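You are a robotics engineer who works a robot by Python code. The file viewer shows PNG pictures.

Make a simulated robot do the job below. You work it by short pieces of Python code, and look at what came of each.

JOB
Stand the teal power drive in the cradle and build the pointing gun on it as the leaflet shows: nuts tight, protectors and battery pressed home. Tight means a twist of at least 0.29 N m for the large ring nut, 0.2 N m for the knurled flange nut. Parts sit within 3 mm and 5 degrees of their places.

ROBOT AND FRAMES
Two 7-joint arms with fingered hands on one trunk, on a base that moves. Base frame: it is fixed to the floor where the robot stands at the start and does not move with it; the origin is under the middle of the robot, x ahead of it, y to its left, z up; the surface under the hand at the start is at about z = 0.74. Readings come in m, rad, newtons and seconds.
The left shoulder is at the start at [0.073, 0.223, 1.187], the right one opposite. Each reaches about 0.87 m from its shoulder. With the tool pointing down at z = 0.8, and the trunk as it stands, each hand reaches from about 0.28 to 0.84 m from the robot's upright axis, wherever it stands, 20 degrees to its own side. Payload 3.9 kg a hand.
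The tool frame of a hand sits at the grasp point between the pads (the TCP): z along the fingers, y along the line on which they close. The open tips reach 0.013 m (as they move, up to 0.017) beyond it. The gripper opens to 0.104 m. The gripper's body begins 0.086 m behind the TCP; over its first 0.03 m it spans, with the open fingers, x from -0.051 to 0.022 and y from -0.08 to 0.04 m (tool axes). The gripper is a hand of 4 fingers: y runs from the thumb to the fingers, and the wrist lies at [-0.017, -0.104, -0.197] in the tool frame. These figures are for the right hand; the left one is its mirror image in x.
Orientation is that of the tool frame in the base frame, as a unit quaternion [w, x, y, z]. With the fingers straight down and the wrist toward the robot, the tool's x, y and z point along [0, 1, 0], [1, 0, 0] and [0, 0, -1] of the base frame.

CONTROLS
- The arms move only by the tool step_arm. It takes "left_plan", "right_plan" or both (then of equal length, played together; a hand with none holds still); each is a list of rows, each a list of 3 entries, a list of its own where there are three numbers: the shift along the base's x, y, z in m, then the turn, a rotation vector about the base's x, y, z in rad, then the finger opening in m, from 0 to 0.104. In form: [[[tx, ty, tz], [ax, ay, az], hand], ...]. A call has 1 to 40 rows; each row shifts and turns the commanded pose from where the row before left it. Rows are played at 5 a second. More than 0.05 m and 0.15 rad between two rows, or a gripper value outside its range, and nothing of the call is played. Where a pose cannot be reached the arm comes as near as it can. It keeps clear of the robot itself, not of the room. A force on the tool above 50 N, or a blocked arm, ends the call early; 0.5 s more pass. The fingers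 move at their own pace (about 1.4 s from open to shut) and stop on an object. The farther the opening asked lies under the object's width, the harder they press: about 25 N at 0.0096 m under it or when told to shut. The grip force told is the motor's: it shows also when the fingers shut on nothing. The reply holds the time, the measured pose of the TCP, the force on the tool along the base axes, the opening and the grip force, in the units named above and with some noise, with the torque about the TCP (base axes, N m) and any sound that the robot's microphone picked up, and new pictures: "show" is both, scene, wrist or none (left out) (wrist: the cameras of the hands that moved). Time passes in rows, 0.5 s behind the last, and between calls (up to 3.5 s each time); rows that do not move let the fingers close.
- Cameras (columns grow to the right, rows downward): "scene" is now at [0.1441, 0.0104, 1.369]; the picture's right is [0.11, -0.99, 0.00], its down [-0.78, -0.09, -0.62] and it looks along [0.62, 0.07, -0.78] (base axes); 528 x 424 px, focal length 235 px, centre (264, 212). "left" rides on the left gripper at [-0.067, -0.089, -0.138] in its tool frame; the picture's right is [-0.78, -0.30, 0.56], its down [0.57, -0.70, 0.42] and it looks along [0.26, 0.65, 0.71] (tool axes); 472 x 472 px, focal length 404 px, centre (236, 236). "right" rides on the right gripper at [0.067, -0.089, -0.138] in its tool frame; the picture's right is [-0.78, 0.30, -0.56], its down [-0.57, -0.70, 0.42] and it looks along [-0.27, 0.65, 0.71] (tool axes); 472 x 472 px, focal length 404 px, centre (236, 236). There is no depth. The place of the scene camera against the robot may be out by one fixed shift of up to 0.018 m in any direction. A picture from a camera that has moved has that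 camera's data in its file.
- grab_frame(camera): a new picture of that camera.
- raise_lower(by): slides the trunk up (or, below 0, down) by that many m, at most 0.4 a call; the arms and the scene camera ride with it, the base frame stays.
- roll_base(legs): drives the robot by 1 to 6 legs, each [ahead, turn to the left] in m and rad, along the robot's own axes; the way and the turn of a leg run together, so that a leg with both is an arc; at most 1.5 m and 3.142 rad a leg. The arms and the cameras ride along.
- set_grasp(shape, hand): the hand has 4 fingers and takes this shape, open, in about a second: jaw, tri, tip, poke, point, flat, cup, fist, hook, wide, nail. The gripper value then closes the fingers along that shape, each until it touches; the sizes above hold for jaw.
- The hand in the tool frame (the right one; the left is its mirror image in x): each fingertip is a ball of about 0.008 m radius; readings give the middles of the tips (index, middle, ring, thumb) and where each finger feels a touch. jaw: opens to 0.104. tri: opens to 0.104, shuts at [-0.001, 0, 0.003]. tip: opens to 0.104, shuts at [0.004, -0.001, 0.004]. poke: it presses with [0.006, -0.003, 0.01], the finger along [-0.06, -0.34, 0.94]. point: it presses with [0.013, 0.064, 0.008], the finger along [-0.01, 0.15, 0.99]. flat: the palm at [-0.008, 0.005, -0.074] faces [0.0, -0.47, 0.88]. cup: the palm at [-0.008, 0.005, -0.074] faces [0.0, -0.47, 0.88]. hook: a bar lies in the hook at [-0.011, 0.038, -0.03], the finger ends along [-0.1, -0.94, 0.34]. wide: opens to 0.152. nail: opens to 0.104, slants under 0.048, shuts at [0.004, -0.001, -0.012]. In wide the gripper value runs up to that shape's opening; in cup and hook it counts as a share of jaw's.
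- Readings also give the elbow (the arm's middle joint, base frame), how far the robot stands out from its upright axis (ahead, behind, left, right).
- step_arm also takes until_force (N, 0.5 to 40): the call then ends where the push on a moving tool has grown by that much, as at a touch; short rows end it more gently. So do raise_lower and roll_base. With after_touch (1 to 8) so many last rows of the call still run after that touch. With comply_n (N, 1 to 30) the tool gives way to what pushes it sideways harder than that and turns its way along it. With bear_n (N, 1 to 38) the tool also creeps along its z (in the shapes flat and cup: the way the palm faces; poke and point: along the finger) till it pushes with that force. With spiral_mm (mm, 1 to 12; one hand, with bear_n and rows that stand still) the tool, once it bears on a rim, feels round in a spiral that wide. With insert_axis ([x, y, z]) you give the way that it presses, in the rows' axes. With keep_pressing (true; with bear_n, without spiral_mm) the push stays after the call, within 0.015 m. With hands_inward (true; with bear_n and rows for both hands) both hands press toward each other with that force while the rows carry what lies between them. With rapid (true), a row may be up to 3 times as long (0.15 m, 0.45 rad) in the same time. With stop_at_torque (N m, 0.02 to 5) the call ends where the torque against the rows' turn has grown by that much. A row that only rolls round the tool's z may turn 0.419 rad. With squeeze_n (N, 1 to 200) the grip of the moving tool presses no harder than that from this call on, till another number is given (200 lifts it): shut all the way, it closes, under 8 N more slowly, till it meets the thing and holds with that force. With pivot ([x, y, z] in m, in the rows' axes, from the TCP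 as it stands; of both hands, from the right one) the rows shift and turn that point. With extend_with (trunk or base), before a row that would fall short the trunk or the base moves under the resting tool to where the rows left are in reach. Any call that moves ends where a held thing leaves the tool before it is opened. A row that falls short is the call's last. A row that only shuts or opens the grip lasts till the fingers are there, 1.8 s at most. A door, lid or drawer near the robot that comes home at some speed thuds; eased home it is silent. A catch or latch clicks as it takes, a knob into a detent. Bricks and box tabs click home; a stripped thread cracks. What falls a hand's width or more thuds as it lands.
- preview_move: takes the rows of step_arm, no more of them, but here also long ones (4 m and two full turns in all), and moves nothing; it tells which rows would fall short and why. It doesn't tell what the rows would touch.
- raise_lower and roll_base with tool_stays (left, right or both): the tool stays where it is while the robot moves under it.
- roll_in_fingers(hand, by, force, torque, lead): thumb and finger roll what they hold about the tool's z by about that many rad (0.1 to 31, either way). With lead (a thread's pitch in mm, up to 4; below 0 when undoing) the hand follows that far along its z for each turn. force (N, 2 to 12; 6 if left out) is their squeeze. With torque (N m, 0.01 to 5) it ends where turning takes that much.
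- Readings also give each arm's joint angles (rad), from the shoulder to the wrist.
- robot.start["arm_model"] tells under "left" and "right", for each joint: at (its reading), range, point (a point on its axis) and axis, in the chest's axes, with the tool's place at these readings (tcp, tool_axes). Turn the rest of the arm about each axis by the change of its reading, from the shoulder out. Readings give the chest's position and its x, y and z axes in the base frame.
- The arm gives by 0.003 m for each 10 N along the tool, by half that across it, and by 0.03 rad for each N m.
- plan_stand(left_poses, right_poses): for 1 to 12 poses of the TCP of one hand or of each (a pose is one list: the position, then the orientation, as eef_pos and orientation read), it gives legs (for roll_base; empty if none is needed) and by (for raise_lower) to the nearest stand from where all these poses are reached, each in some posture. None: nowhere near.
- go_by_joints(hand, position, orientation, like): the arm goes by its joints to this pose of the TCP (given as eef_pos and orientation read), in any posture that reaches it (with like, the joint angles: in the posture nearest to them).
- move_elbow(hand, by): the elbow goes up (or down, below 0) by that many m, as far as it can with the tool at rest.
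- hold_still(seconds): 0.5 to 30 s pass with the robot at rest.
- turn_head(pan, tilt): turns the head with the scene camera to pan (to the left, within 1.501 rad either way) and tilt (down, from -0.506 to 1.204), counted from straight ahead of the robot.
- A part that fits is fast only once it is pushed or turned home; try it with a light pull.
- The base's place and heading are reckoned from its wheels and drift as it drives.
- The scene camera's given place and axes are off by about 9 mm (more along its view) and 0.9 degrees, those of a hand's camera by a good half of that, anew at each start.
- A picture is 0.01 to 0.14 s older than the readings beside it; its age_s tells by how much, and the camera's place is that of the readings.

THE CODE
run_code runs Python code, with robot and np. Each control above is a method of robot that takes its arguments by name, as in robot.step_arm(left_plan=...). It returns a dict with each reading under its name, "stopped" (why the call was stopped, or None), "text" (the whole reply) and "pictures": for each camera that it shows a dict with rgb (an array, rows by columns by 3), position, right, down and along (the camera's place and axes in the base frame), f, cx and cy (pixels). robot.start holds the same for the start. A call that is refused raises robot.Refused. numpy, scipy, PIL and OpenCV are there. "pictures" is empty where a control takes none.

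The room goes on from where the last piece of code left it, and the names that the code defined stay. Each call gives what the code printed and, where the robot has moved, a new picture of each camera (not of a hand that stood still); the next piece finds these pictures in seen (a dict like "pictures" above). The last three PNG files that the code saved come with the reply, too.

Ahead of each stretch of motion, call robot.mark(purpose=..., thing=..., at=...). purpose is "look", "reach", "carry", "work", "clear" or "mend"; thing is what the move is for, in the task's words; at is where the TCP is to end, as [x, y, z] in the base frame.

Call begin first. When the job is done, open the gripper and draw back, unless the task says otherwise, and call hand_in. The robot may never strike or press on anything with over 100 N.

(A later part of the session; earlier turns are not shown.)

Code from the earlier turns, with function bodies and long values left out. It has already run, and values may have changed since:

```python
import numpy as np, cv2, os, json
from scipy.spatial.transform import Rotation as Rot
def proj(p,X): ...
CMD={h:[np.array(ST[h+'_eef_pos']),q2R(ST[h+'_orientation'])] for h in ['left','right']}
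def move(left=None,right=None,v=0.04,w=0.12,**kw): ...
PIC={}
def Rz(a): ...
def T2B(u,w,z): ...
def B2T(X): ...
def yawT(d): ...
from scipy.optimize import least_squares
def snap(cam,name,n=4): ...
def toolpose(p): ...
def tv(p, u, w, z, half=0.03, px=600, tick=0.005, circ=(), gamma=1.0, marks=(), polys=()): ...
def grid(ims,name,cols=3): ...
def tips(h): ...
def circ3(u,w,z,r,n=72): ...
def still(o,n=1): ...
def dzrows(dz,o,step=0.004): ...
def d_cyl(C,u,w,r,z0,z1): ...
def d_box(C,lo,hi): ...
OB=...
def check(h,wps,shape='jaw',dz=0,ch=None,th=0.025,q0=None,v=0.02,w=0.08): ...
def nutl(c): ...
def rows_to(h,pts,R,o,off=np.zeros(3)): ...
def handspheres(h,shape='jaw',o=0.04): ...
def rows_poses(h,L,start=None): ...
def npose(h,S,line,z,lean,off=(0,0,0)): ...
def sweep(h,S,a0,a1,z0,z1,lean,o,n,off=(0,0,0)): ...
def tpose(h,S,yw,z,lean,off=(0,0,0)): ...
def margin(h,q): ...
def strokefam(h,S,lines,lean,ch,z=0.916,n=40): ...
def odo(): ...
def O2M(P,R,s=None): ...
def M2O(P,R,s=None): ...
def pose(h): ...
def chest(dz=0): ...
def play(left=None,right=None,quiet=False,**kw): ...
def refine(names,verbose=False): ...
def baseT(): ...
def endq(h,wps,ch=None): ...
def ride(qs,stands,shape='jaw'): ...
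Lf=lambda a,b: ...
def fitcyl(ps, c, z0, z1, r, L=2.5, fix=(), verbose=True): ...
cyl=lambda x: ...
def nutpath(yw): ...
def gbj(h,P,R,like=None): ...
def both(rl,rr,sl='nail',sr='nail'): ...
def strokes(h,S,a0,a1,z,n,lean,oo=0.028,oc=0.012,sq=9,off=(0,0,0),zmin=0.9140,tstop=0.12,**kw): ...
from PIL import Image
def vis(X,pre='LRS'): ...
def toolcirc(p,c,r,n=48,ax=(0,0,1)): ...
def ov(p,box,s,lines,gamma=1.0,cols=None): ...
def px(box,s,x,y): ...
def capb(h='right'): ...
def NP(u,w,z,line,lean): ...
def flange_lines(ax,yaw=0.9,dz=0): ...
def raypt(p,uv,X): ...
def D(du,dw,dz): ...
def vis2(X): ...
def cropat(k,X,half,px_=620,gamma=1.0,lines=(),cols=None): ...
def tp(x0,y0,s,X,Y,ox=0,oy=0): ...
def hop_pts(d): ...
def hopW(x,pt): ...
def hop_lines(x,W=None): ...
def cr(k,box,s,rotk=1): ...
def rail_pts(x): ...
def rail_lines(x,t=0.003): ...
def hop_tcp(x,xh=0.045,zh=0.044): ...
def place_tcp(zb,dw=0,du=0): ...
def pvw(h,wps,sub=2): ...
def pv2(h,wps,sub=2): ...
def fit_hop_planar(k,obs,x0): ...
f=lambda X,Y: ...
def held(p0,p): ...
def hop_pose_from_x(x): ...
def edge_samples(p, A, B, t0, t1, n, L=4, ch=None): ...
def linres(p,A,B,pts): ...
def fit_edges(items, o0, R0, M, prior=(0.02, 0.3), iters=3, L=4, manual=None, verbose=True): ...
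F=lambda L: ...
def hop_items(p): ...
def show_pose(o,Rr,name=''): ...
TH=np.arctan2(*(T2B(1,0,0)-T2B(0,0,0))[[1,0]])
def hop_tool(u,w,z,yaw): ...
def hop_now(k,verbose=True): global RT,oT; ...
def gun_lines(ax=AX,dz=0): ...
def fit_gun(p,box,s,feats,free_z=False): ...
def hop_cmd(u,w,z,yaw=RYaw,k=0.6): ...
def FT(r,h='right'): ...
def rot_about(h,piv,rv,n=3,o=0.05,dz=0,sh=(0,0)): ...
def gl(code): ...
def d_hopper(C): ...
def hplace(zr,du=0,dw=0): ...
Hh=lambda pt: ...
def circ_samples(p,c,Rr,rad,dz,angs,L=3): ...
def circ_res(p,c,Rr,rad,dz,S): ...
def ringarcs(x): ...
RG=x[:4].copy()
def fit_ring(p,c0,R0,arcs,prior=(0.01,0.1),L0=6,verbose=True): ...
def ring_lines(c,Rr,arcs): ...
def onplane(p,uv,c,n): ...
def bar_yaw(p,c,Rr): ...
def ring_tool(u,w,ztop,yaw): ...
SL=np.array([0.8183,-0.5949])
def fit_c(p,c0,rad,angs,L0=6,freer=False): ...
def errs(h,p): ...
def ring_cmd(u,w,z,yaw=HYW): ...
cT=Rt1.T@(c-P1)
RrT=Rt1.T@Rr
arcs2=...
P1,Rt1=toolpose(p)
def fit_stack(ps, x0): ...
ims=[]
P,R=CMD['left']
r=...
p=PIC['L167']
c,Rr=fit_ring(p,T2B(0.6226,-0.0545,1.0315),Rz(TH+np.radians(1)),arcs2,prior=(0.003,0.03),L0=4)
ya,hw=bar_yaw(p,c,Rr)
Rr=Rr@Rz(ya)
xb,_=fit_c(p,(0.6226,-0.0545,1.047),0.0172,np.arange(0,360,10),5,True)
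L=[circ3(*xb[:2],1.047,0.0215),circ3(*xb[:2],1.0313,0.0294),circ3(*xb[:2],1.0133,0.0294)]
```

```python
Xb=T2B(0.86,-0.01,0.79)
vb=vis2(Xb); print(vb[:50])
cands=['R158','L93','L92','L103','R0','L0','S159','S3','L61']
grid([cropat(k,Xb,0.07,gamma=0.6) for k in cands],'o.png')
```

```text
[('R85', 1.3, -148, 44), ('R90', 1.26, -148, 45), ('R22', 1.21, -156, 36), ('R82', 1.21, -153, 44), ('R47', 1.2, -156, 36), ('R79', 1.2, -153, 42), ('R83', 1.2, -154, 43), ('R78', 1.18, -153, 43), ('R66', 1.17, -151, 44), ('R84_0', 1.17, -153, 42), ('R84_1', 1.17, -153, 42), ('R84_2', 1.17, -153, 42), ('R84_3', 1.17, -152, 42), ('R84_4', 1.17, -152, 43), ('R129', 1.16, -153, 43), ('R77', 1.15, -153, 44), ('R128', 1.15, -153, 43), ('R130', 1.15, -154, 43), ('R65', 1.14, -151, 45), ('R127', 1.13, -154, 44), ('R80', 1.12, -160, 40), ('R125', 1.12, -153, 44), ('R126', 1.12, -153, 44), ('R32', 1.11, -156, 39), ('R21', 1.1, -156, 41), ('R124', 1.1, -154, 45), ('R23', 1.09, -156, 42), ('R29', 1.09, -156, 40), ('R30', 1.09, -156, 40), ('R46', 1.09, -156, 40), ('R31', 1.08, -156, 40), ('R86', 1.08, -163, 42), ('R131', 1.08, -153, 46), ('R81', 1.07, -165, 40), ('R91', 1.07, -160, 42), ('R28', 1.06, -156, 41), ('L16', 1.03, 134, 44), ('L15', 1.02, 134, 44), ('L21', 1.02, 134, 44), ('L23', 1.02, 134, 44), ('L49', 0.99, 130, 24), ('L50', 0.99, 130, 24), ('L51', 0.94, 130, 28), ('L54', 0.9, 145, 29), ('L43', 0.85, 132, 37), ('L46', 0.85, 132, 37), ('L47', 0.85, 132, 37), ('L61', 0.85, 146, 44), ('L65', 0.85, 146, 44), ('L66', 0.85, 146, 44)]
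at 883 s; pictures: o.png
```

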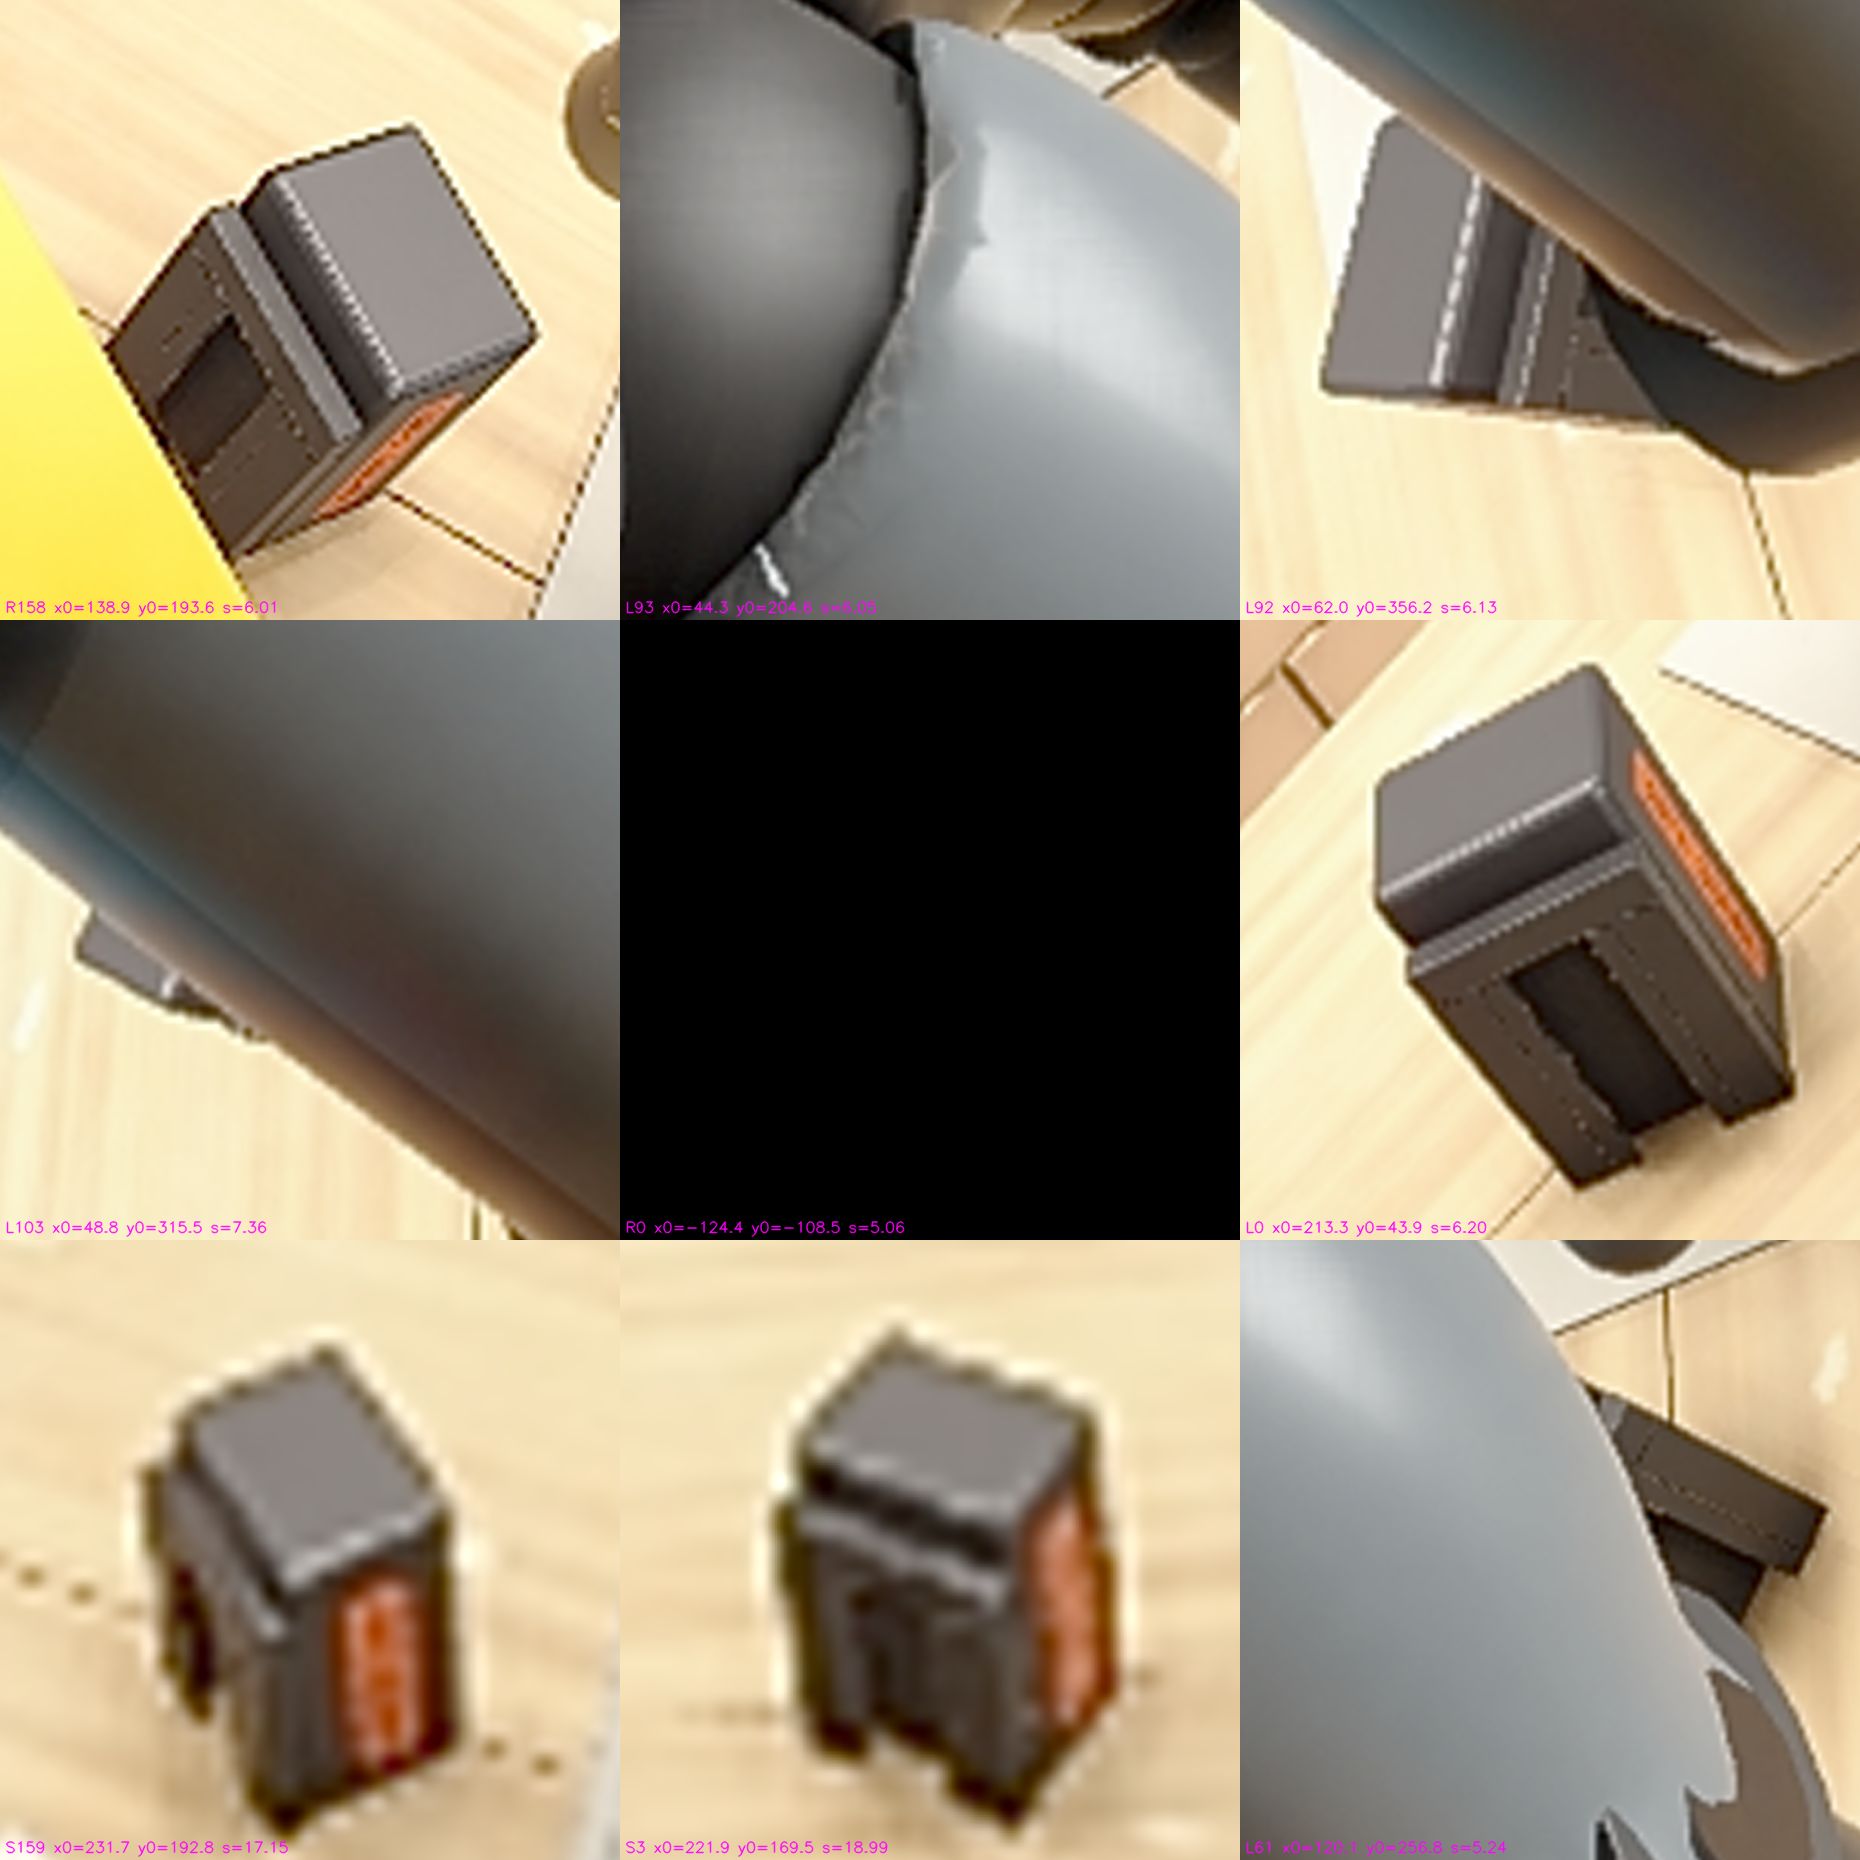

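```python
def bat_pts(d):
    hw,Dp,Hb,tpl,Hp,sw,sh=d
    return dict(fTm=(-tpl,-hw,Hb),fTp=(-tpl,hw,Hb),bTp=(-Dp,hw,Hb),bTm=(-Dp,-hw,Hb),pTm=(0,-hw,Hp),pTp=(0,hw,Hp),pBm=(0,-hw,0),pBp=(0,hw,0),sBm=(0,-sw,0),sBp=(0,sw,0),sTm=(0,-sw,sh),sTp=(0,sw,sh),bBp=(-Dp,hw,0),bBm=(-Dp,-hw,0),qTm=(-tpl,-hw,Hp),qTp=(-tpl,hw,Hp))
obsB=[]
a=(213.3,43.9,6.2)
for n,X,Y in [('fTm',1375,903),('fTp',1603,787),('bTp',1593,659),('bTm',1375,780),('pTm',1410,978),('pTp',1640,861),('pBm',1579,1190),('pBp',1795,1095),('sBm',1642,1162),('sBp',1725,1125),('sTm',1505,978),('sTp',1590,937),('bBp',1778,938)]: obsB.append(('L0',n,tp(*a,X,Y,1240,620)))
a=(138.9,193.6,6.01)
for n,X,Y in [('fTm',274,170),('fTp',398,397),('bTp',540,335),('bTm',413,122),('pTm',213,212),('pTp',338,445),('sTm',235,315),('sTp',275,385)]: obsB.append(('R158',n,tp(*a,X,Y)))
a=(120.1,256.8,5.24)
for n,X,Y in [('pBp',1828,1508),('sBp',1795,1575)]: obsB.append(('L61',n,tp(*a,X,Y,1240,1240)))
a=(62.0,356.2,6.13)
for n,X,Y in [('bTm',1319,388),('fTm',1437,392),('pTm',1515,408)]: obsB.append(('L92',n,tp(*a,X,Y,1240,0)))
ksB=['L0','R158','L61','L92']
def resB(x):
    H=bat_pts(x[3:10]); out=[]
    for k,n,uv in obsB:
        dx=x[10+3*ksB.index(k):13+3*ksB.index(k)]
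        out+=list(np.ravel(proj(PIC[k],hopW(x,H[n])+dx))-uv)
    return np.r_[out,x[10:]/0.001*0.5]
s=least_squares(resB,np.r_[0.845,0.005,np.radians(135),0.028,0.046,0.092,0.009,0.078,0.011,0.066,np.zeros(12)],x_scale=np.r_[0.001,0.001,0.01,np.ones(19)*0.001]); BTX=s.x
print(np.round(BTX[:2],4),np.degrees(BTX[2]),np.round(BTX[3:10],4),np.round(BTX[10:],4)); print(np.round(s.fun[:2*len(obsB)],1))
def bat_lines(W,d=None):
    H=bat_pts(BTX[3:10] if d is None else d)
    E=[('fTm','fTp','bTp','bTm','fTm','qTm','pTm','pTp','qTp','fTp'),('pTm','pBm','sBm','sTm','sTp','sBp','pBp','pTp'),('pBp','bBp','bTp'),('pBm','bBm','bTm'),('bBm','bBp')]
    return [np.array([W(H[n]) for n in e]) for e in E]
LB=bat_lines(lambda pt:hopW(BTX,pt))
Xf=T2B(0.621,-0.2,0.79)
print(vis2(Xf)[:30])
grid([cropat(k,Xb,0.07,gamma=0.6,lines=LB) for k in ['R158','L0','S159']]+[cropat(k,Xf,0.06,gamma=0.6) for k in ['R145','R148','R61']],'o.png')
```

```text
[ 8.337e-01 -7.000e-04] 145.25614371967325 [0.028  0.0493 0.0892 0.0091 0.0752 0.0101 0.0638] [ 0.0002  0.0006  0.0007 -0.0003  0.0002 -0.0004 -0.0003 -0.0005 -0.0001
  0.0004 -0.0004  0.0005]
[-0.2  0.2 -0.1 -0.5  0.7  0.   0.3  0.2 -0.3 -0.1 -0.5  0.2  0.  -0.3
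 -0.2 -0.2  0.6 -0.5 -0.3 -0.   0.2 -0.1 -0.4  0.1  0.4  1.  -0.7  0.1
  0.5 -0.1  0.5  0.4  0.4  0.3 -0.4  0.4  0.2 -1.  -0.6 -0.9  0.3  0.7
 -0.2 -0.2  0.1  0.4 -0.5  0.5  0.   0.5  0.7 -0.9]
[('R19', 2.2, -133, 24), ('R18', 2.02, -133, 30), ('R20', 2.01, -133, 29), ('R16', 2.0, -149, 29), ('R16b', 2.0, -149, 29), ('R17', 2.0, -149, 29), ('R146', 1.58, -90, 28), ('R147', 1.52, -89, 30), ('R148', 1.43, -89, 34), ('R149', 1.43, -89, 34), ('R150', 1.43, -89, 34), ('R5', 1.38, -146, 46), ('R12', 1.38, -146, 46), ('R13', 1.38, -146, 46), ('R15', 1.38, -146, 46), ('R48', 1.28, -129, 66), ('R49', 1.28, -129, 67), ('R50', 1.28, -129, 67), ('R51', 1.28, -129, 67), ('R52', 1.28, -128, 67), ('R53', 1.28, -128, 67), ('R54', 1.28, -128, 67), ('R57', 1.28, -128, 67), ('R58', 1.28, -128, 67), ('R59', 1.28, -128, 67), ('R60', 1.28, -128, 66), ('L14', 1.18, 94, 34), ('L41', 1.16, 103, 46), ('R43', 1.15, -112, 14), ('R44', 1.15, -112, 14)]
at 883 s; pictures: o.png
```

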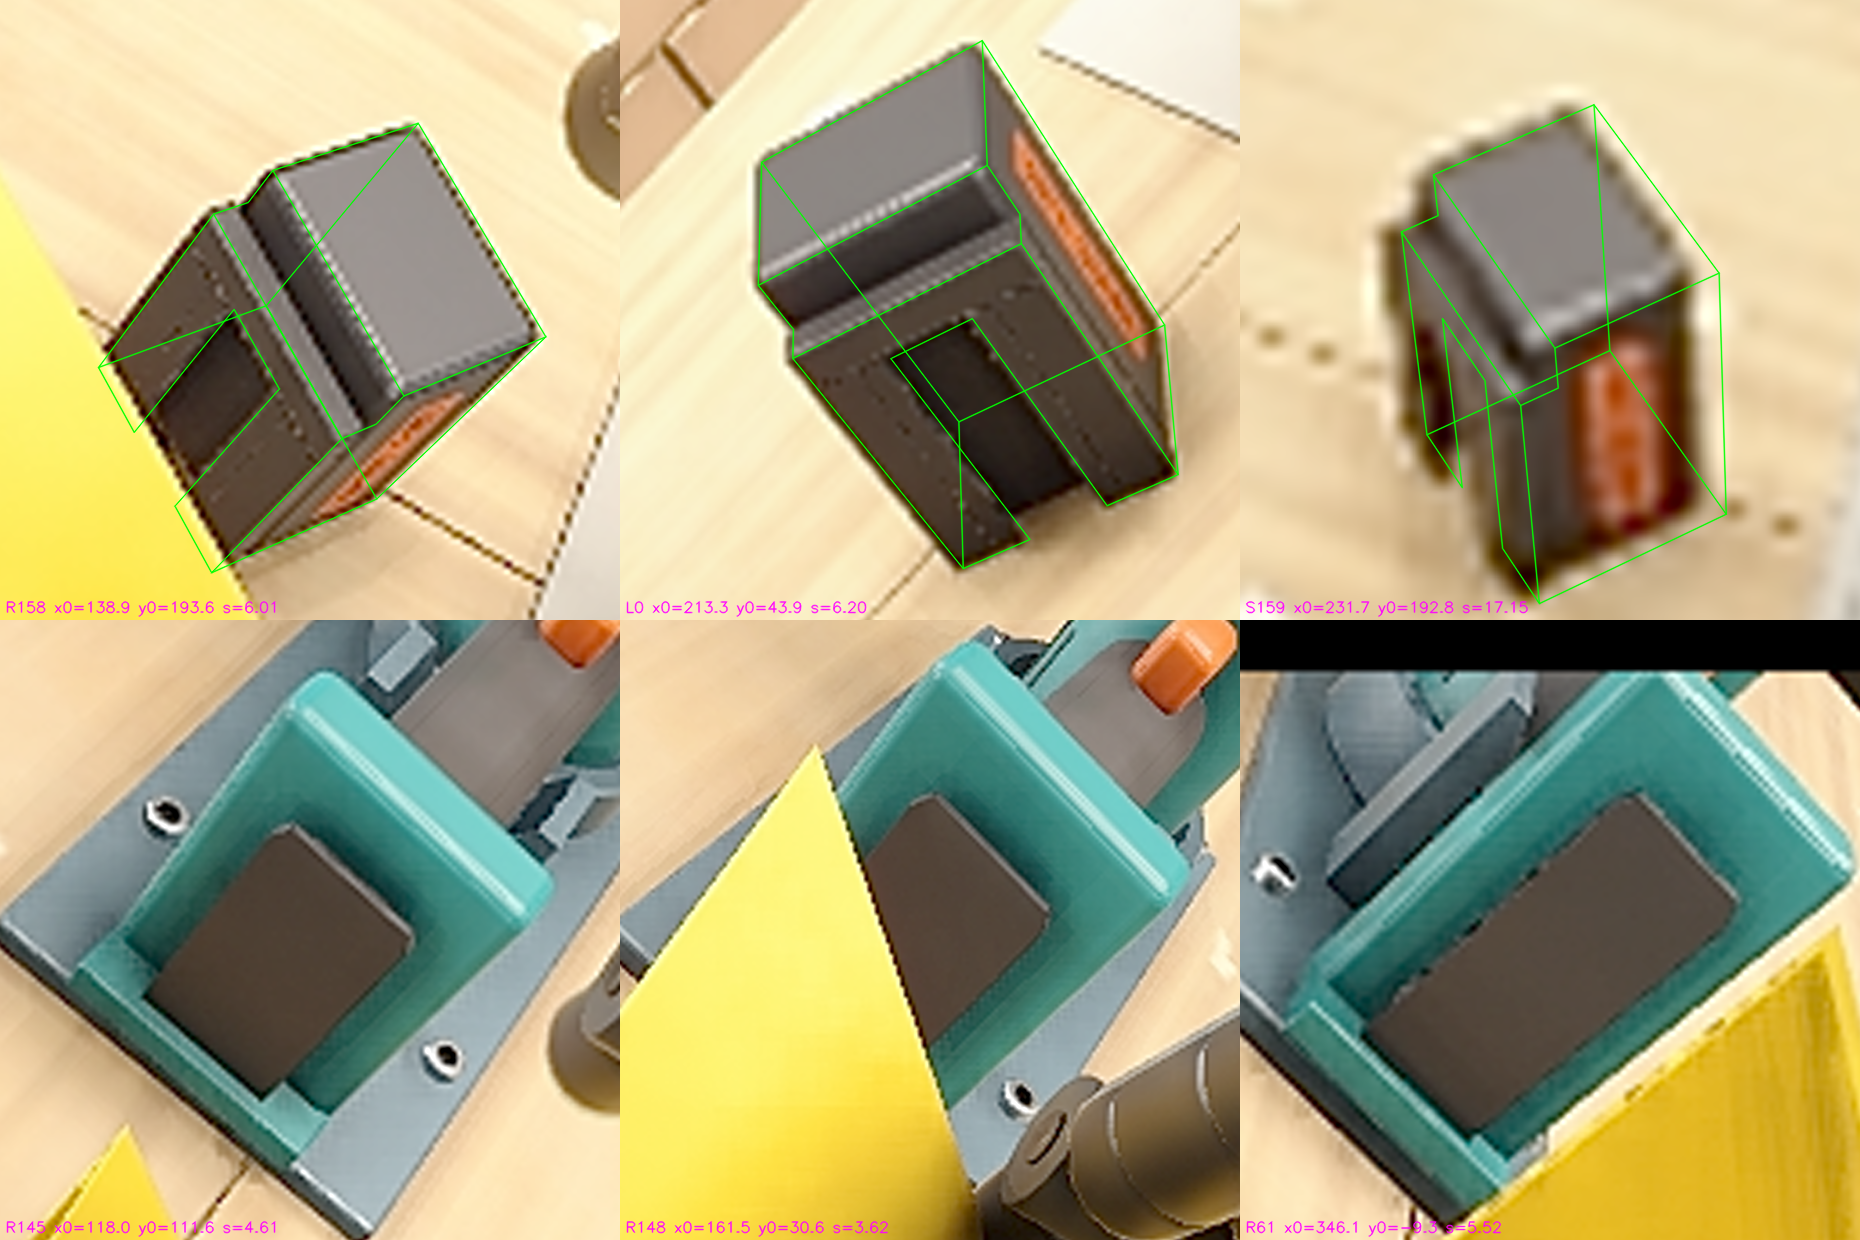

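```python
p=PIC['R162']; t=tips('right')
cam=B2T(np.array(p['position'])); az=np.degrees(np.arctan2(cam[1]-SL[1],cam[0]-SL[0])); print(az)
print(fit_c(p,(*SL,0.741),0.0165,az+np.arange(-70,71,8),4,True), fit_c(p,(*SL,0.7915),0.021,az+180+np.arange(-90,0,8),4))
ims=[tv(p,SL[0],SL[1],z,half=0.05,px=620,circ=[(SL[0],SL[1],rr_)]+[(q[0],q[1],0.008) for q in t[[0,1,3]]]) for z,rr_ in ((0.7915,0.021),(0.741,0.0165))]
grid(ims,'o.png',cols=2)
OB['handle']=lambda C: np.minimum(d_box(C,(0.499,-0.0675,1.011),(0.746,-0.0415,1.037)),d_cyl(C,0.6224,-0.0545,0.0295,1.013,1.033))
P,R=CMD['left']
wl=[(T2B(0.51,-0.01,1.10),yawT(90),0.045),(T2B(0.44,0.12,1.07),yawT(90),0.05),(T2B(0.40,0.24,0.98),yawT(90),0.05)]
check('left',wl,'jaw'); print(pv2('left',wl))
```

```text
-177.36520378649695
(array([ 0.8184, -0.5943,  0.0165]), 0.06) (array([ 0.8188, -0.5916,  0.021 ]), 0.83)
left ik 0.0002 q [1.55, 2.05, -2.18, 2.14, -2.37, 1.07, -1.16] clear {}
odo [-0.00077327 -0.00267241 -0.00305811]
every row is in reach
left fingertips at the last pose, as now bent (base frame): [[0.333, 0.362, 0.976], [0.313, 0.357, 0.976], [0.292, 0.353, 0.98], [0.338, 0.301, 0.977]]
at 883 s; pictures: scene, o.png
```

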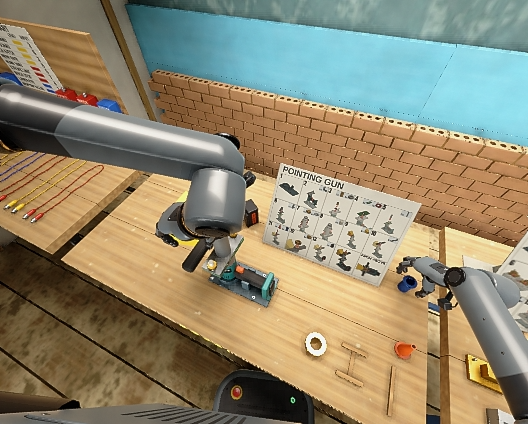

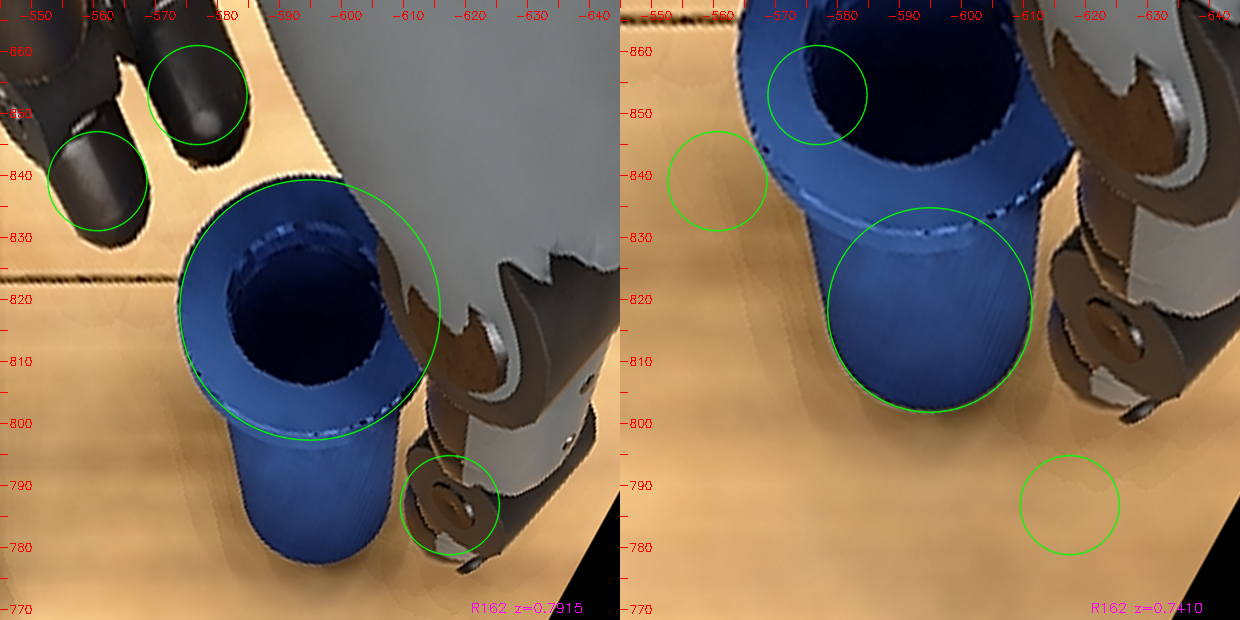

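```python
robot.mark(purpose='clear',thing='black handle bar',at=wl[-1][0].tolist())
r=move(left=wl,v=0.04,quiet=True)
P,R=CMD['right']
robot.mark(purpose='reach',thing='blue sleeve',at=P.tolist())
r=play(right=rows_poses('right',[(P+D(0.0012,-0.0008,-0.0003),R,0.052)])+still(0.045,1)+still(0.02,5),squeeze_n=7)
print(tips('right')); snap('right','R168'); snap('scene','S168'); p=PIC['R168']
print(fit_c(p,(*SL,0.741),0.0165,az+np.arange(-70,41,8),4,True))
```

```text
right meas-cmd mm [-1.6  0.5  0.8] rad [-0.005  0.004  0.003]
t 887.9 stopped: None
  right P [0.9358, -0.3817, 0.7925] F [-0.5, -1.0, 0.0] T [-0.01, 0.0, 0.03] open 0.0364 grip 4.9 q [-0.14, 0.62, -0.03, 1.55, 0.95, -0.83, -0.56]
   left_mean force : [0.05, 0.22, 0.09]
   right_mean force : [-0.11, -0.16, 0.33]
   right_touch : [[0.0081, 0.0193, 0.0038], [-0.0092, 0.0188, 0.0041], None, [0.0001, -0.0204, 0.0033]]
   right joints allow a turn about the tool's z of : [3.491, -1.92]
[[ 0.83041353 -0.5711801   0.78833797]
 [ 0.8441992  -0.5861083   0.78803131]
 [ 0.83043911 -0.62077459  0.85423976]
 [ 0.79643663 -0.61153121  0.78936641]]
(array([ 0.817 , -0.5944,  0.0165]), 0.06)
at 888 s; pictures: scene, right, left
```

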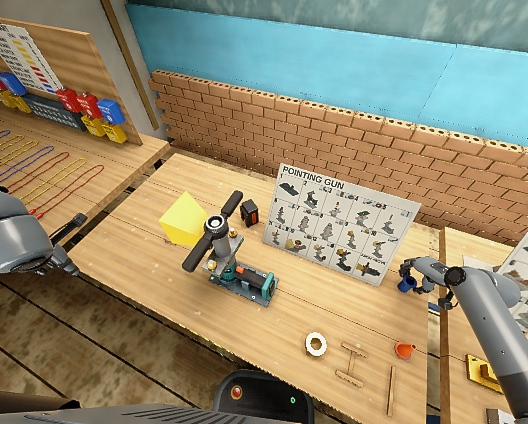

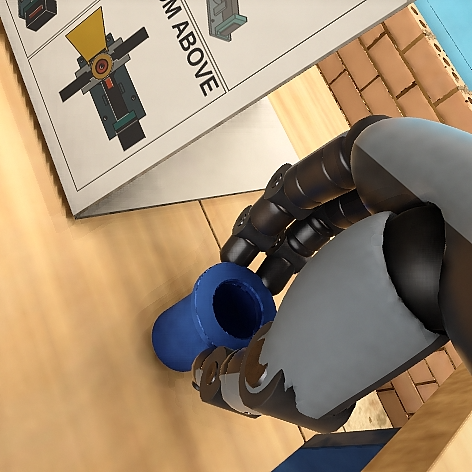

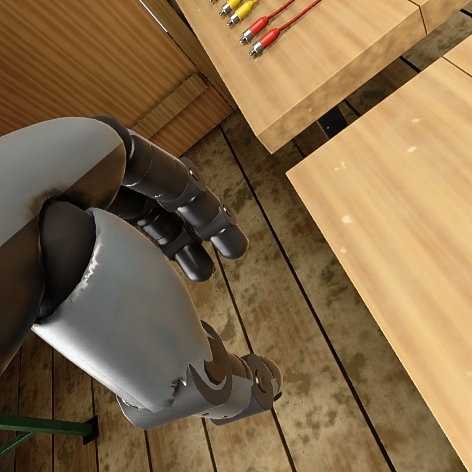

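```python
OB.pop('sleeve',None)
BX=np.array([0.6224,-0.0546])
robot.mark(purpose='carry',thing='blue sleeve',at=T2B(BX[0],BX[1],1.105).tolist())
r=play(right=dzrows(0.03,0.02,step=0.008)+still(0.02,1))
snap('right','R169'); p=PIC['R169']; P1,Rt1=toolpose(p)
# object frame = tool-aligned with z up: x=tool x, y=-tool y
FL=np.diag([1.,-1,-1])
Pa,Ra=toolpose(PIC['R168']); cT=Ra.T@(T2B(0.8175,-0.5944,0.7913)-Pa); RrT=FL.copy()
print(cT)
# camera azimuth in the object frame
camT=np.array([0.067,0.089]); azc=np.degrees(np.arctan2(camT[1],camT[0])); print(azc)
slarcs=[(0.0208,0,azc+np.arange(-165,-125,5)),(0.0208,-0.003,azc+np.arange(-75,-5,7)),(0.0122,0,azc+np.arange(-70,50,10)),(0.0165,-0.0503,azc+np.arange(-80,41,8))]
c,Rr=fit_ring(p,P1+Rt1@cT,Rt1@RrT,slarcs,L0=4); show_pose(c,Rr,'sleeve'); print(Rt1.T@(c-P1))
Image.fromarray(ov(p,(130,240,300,400),6,ring_lines(c,Rr,slarcs),0.6)).save('o.png')
```

```text
right meas-cmd mm [-1.5 -0.3  1.9] rad [-0.005  0.004  0.003]
t 889.1 stopped: None
  right P [0.9359, -0.3825, 0.8236] F [-0.2, 0.2, -0.1] T [0.0, 0.0, -0.02] open 0.0361 grip 5.0 q [-0.17, 0.65, 0.0, 1.65, 0.94, -0.89, -0.5]
   right_touch : [[0.0075, 0.0202, 0.0045], [-0.0089, 0.0191, 0.0035], None, [0.0015, -0.0191, 0.0036]]
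   right joints allow a turn about the tool's z of : [3.665, -2.793]
[0.00032447 0.00070274 0.00090054]
53.02723751043195
rms 0.45 sigma [0.0002 0.0001 0.0004 0.0026 0.0018]
sleeve [ 0.8169 -0.5946  0.824 ] x [-0.645  0.764  0.002] z [0.018 0.013 1.   ] yaw 130.2
[ 0.00112582  0.00027282 -0.00093439]
at 889 s; pictures: scene, right, o.png
```

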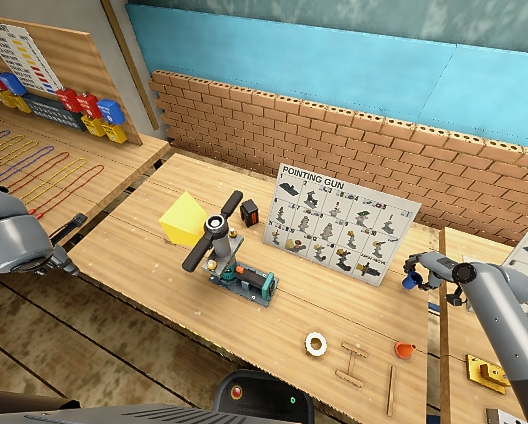

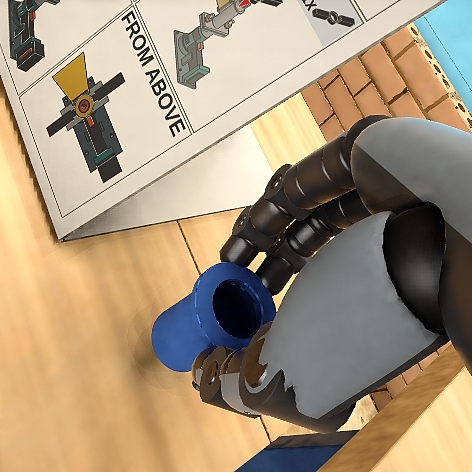

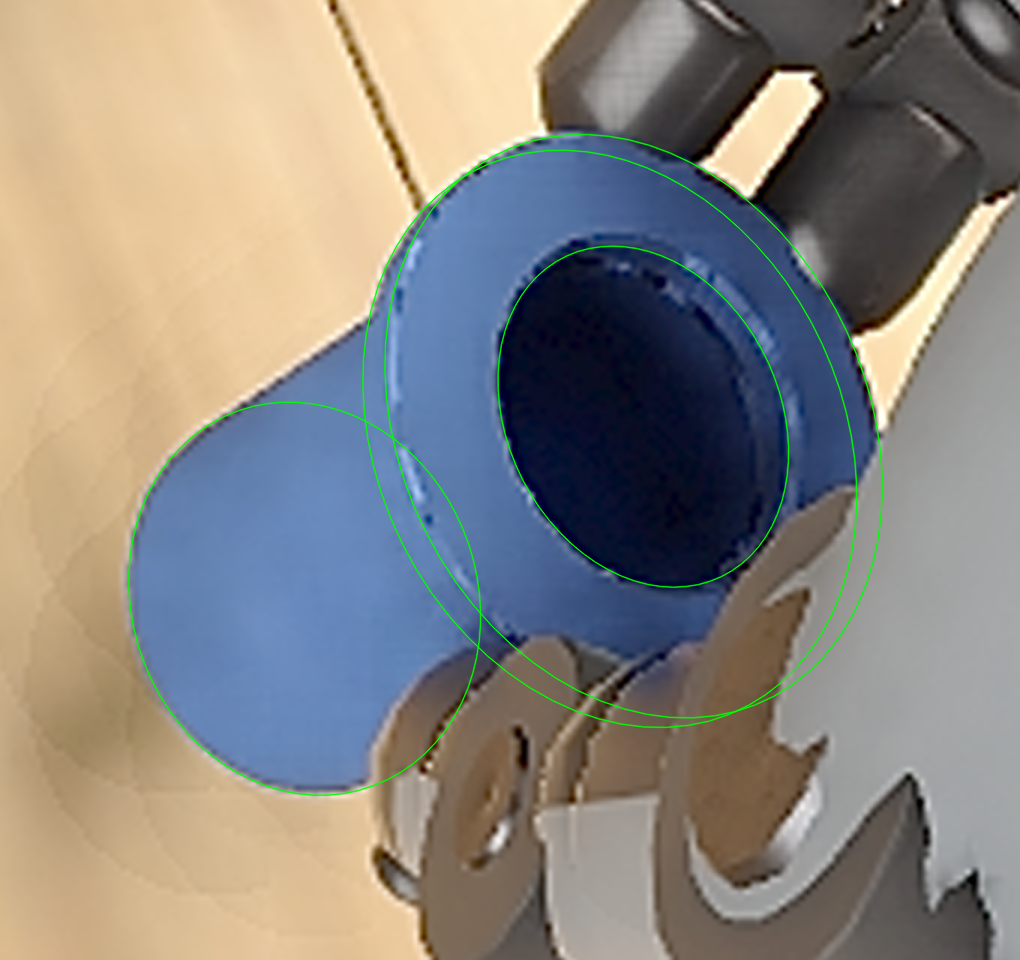

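```python
for k in ('R162','R168'):
    Pa,Ra=toolpose(PIC[k]); c0,R0_=fit_ring(PIC[k],T2B(0.818,-0.5944,0.7913),Ra@FL,slarcs,L0=4); show_pose(c0,R0_,k); print(np.round(B2T(c0+R0_@[0,0,-0.0503]),4),np.round(Ra.T@(c0-Pa),4))
def obj_tool(u,w,z,yaw,cT_,RT_):
    # object upright, with the tool at this yaw
    Rt=yawT(yaw); n=Rt@RT_[:,2]; v=np.cross(n,[0,0,1.]); Q=Rot.from_rotvec(v/np.linalg.norm(v)*np.arcsin(np.linalg.norm(v))).as_matrix() if np.linalg.norm(v)>1e-9 else np.eye(3)
    Rt=Q@Rt; return T2B(u,w,z)-Rt@cT_,Rt
for yw in (50,65,80,95,110):
    wr=[(*obj_tool(0.80,-0.575,0.93,45,cT,RrT),0.02),(*obj_tool(0.70,-0.33,1.10,(45+yw)/2+5,cT,RrT),0.02),(*obj_tool(0.635,-0.09,1.135,yw,cT,RrT),0.02),(*obj_tool(*BX,1.115,yw,cT,RrT),0.02),(*obj_tool(*BX,1.051,yw,cT,RrT),0.04)]
    print(yw,end=' '); check('right',wr,'tri')
```

```text
rms 0.32 sigma [0.0002 0.0001 0.0003 0.0025 0.0017]
R162 [ 0.817  -0.5945  0.7936] x [-0.645  0.764 -0.005] z [-0.009 -0.001  1.   ] yaw 130.2
[ 0.8174 -0.5944  0.7433] [-0.0008 -0.0006 -0.0005]
rms 0.4 sigma [0.0002 0.0001 0.0004 0.0025 0.0018]
R168 [ 0.8167 -0.5941  0.7931] x [-0.645  0.764  0.   ] z [0.013 0.01  1.   ] yaw 130.2
[ 0.8161 -0.5946  0.7428] [ 0.0011  0.0003 -0.0009]
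50 right ik 0.0003 q [0.62, 0.09, -0.99, 1.88, 0.17, -1.56, 0.74] clear {'leaf': (0.024, [0.845, -0.556, 0.871]), 'barrel': (-0.003, [0.604, -0.077, 1.048]), 'handle': (0.003, [0.649, -0.041, 1.048])}
65 right ik 0.0003 q [0.75, 0.26, -1.03, 1.93, 0.45, -1.4, 0.63] clear {'leaf': (0.024, [0.845, -0.556, 0.871]), 'barrel': (-0.002, [0.611, -0.081, 1.048]), 'handle': (0.005, [0.644, -0.035, 1.048])}
80 right ik 0.0003 q [0.76, 0.29, -0.98, 1.91, 0.65, -1.32, 0.33] clear {'leaf': (0.024, [0.845, -0.556, 0.871]), 'barrel': (-0.002, [0.618, -0.083, 1.048]), 'handle': (0.007, [0.617, -0.026, 1.048])}
95 right ik 0.0003 q [0.8, 0.3, -0.93, 1.86, 0.87, -1.29, 0.03] clear {'leaf': (0.024, [0.845, -0.556, 0.871]), 'barrel': (-0.002, [0.625, -0.083, 1.048]), 'handle': (0.007, [0.609, -0.028, 1.048])}
110 right ik 0.0003 q [0.84, 0.29, -0.89, 1.78, 1.09, -1.32, -0.28] clear {'leaf': (0.024, [0.845, -0.556, 0.871]), 'barrel': (-0.002, [0.633, -0.081, 1.048]), 'handle': (0.006, [0.603, -0.033, 1.048])}
at 889 s; pictures: none, as the robot has not moved
```

```python
slarcs=[(r_*1.012,dz,an) for r_,dz,an in slarcs]
Pa,Ra=toolpose(PIC['R162']); c0,R0_=fit_ring(PIC['R162'],T2B(0.818,-0.5944,0.7913),Ra@FL,slarcs,L0=4); show_pose(c0,R0_,'R162')
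c,Rr=fit_ring(p,c,Rr,slarcs,L0=3); show_pose(c,Rr,'sleeve'); cT=Rt1.T@(c-P1); RrT=Rt1.T@Rr; print(cT,RrT[:,2])
yw=80
wr=[(*obj_tool(0.80,-0.575,0.93,45,cT,RrT),0.02),(*obj_tool(0.70,-0.33,1.10,68,cT,RrT),0.02),(*obj_tool(0.635,-0.09,1.132,yw,cT,RrT),0.02),(*obj_tool(*BX,1.118,yw,cT,RrT),0.02)]
r=move(right=wr,v=0.035,quiet=True)
r=move(right=[(*obj_tool(*BX,1.107,yw,cT,RrT),0.02)],v=0.004)
snap('right','R170'); p=PIC['R170']; P1,Rt1=toolpose(p)
c,Rr=fit_ring(p,P1+Rt1@cT,Rt1@RrT,slarcs,L0=3,prior=(0.002,0.05)); show_pose(c,Rr,'sleeve'); print('bottom',B2T(c+Rr@[0,0,-0.0503]))
Lg=[circ3(*BX,1.047,0.0217),circ3(*BX,1.047,0.0172),circ3(*BX,1.033,0.0294),circ3(*BX,1.015,0.0294)]
Image.fromarray(ov(p,(70,240,300,440),5.5,ring_lines(c,Rr,slarcs)+Lg,0.6,cols=[(0,255,0)]*4+[(255,0,0)]*4)).save('o.png')
```

```text
rms 0.33 sigma [0.0002 0.0001 0.0003 0.0025 0.0018]
R162 [ 0.818  -0.5944  0.7924] x [-0.645  0.764 -0.003] z [-0.005 -0.     1.   ] yaw 130.2
rms 0.46 sigma [0.0002 0.0001 0.0004 0.0026 0.0018]
sleeve [ 0.8179 -0.5946  0.8228] x [-0.645  0.764  0.004] z [0.022 0.014 1.   ] yaw 130.2
[0.00052943 0.0010546  0.00028058] [-0.00403811  0.01954765 -0.99980077]
right meas-cmd mm [-0.3  2.2  1.1] rad [-0.004  0.003  0.006]
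t 895.4 stopped: None
  right P [0.6185, 0.0976, 1.1084] F [0.4, 0.3, -0.7] T [-0.02, 0.01, -0.04] open 0.0349 grip 4.8 q [0.83, 0.27, -0.9, 1.96, 0.71, -1.42, 0.35]
   right_touch : [[0.0077, 0.021, 0.0041], [-0.0085, 0.0202, 0.004], None, [0.001, -0.0192, 0.0033]]
   right joints allow a turn about the tool's z of : [1.222, -2.793]
rms 0.46 sigma [0.0001 0.0002 0.0003 0.0025 0.0018]
sleeve [ 0.6222 -0.0531  1.1074] x [-0.986  0.167  0.007] z [ 0.005 -0.012  1.   ] yaw 170.4
bottom [ 0.62196238 -0.05256154  1.05714078]
at 895 s; pictures: scene, right, o.png
```

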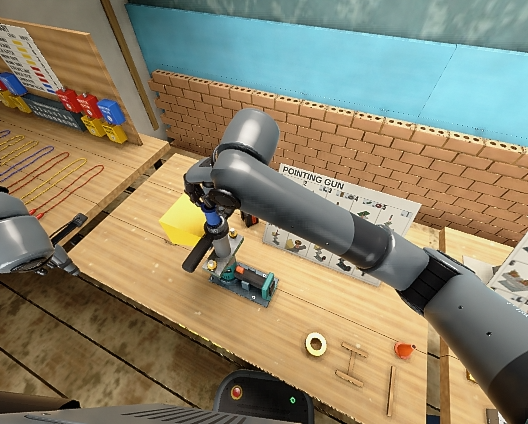

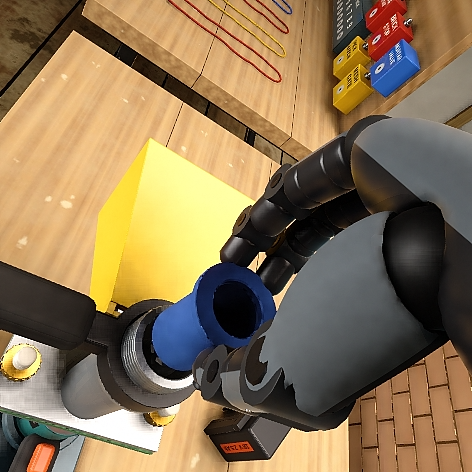

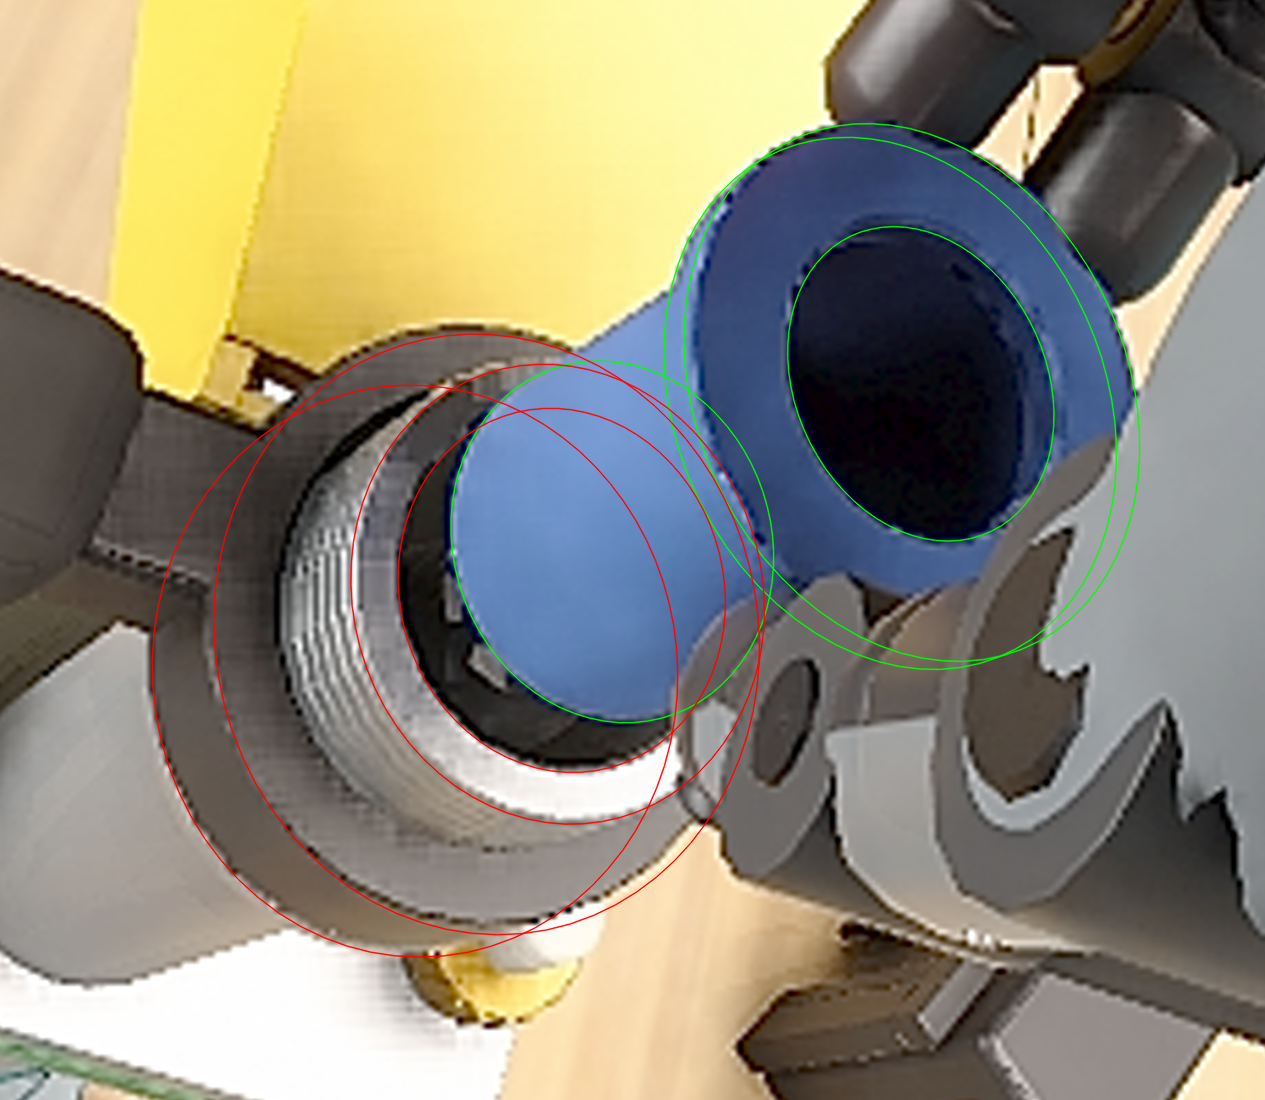

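```python
cam=B2T(np.array(p['position'])); azb=np.degrees(np.arctan2(cam[1]-BX[1],cam[0]-BX[0]))
xb,_=fit_c(p,(*BX,1.047),0.0172,azb+np.arange(-80,70,8),3); print(xb,_)
cT=Rt1.T@(c-P1); RrT=Rt1.T@Rr; err,eR=errs('right',p); print(err,eR)
def obj_cmd(u,w,z,yaw,k=1.0):
    P,R=obj_tool(u,w,z,yaw,cT,RrT); return P-k*err,Rot.from_rotvec(-eR).as_matrix()@R
B2=xb[:2]
r=play(right=rows_poses('right',[(*obj_cmd(*B2,z,80.4),0.02) for z in (1.106,1.1035,1.101)]))
snap('right','R171'); p=PIC['R171']; P1,Rt1=toolpose(p)
c,Rr=fit_ring(p,P1+Rt1@cT,Rt1@RrT,slarcs,L0=2,prior=(0.001,0.02)); show_pose(c,Rr,'sleeve'); print('bottom',B2T(c+Rr@[0,0,-0.0503]))
print(fit_c(p,(*B2,0.9047),0.0222,azb+np.arange(-60,61,8),3), fit_c(p,(*B2,1.033),0.0294,azb+np.arange(20,90,8),3))
Lg=[circ3(*B2,1.047,0.0217),circ3(*B2,1.047,0.0172)]
Image.fromarray(ov(p,(90,250,290,420),6,ring_lines(c,Rr,slarcs)[3:]+Lg,0.6,cols=[(0,255,0)]+[(255,0,0)]*4)).save('o.png')
```

```text
[ 0.6222 -0.0544  0.0172] 0.55
[-0.00074809  0.00129453  0.00065324] [-0.00431748  0.00193282  0.00703254]
right meas-cmd mm [-1.8  0.9  1. ] rad [-0.009  0.     0.008]
t 896.5 stopped: None
  right P [0.6173, 0.0951, 1.1018] F [0.4, 0.0, 0.0] T [0.01, 0.02, 0.0] open 0.0353 grip 5.1 q [0.83, 0.28, -0.91, 1.96, 0.7, -1.43, 0.35]
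   right_touch : [[0.0081, 0.0204, 0.0035], [-0.0091, 0.0184, 0.0039], None, [0.0019, -0.0203, 0.0033]]
   right joints allow a turn about the tool's z of : [1.222, -2.793]
rms 0.68 sigma [0.0001 0.0002 0.0003 0.0025 0.0021]
sleeve [ 0.6199 -0.0557  1.1029] x [-0.986  0.167 -0.008] z [-0.006  0.017  1.   ] yaw 170.4
bottom [ 0.62023051 -0.05650653  1.05260712]
(array([ 0.6215, -0.0535,  0.0222]), 0.62) (array([ 0.6213, -0.0533,  0.0294]), 0.49)
at 896 s; pictures: scene, right, o.png
```

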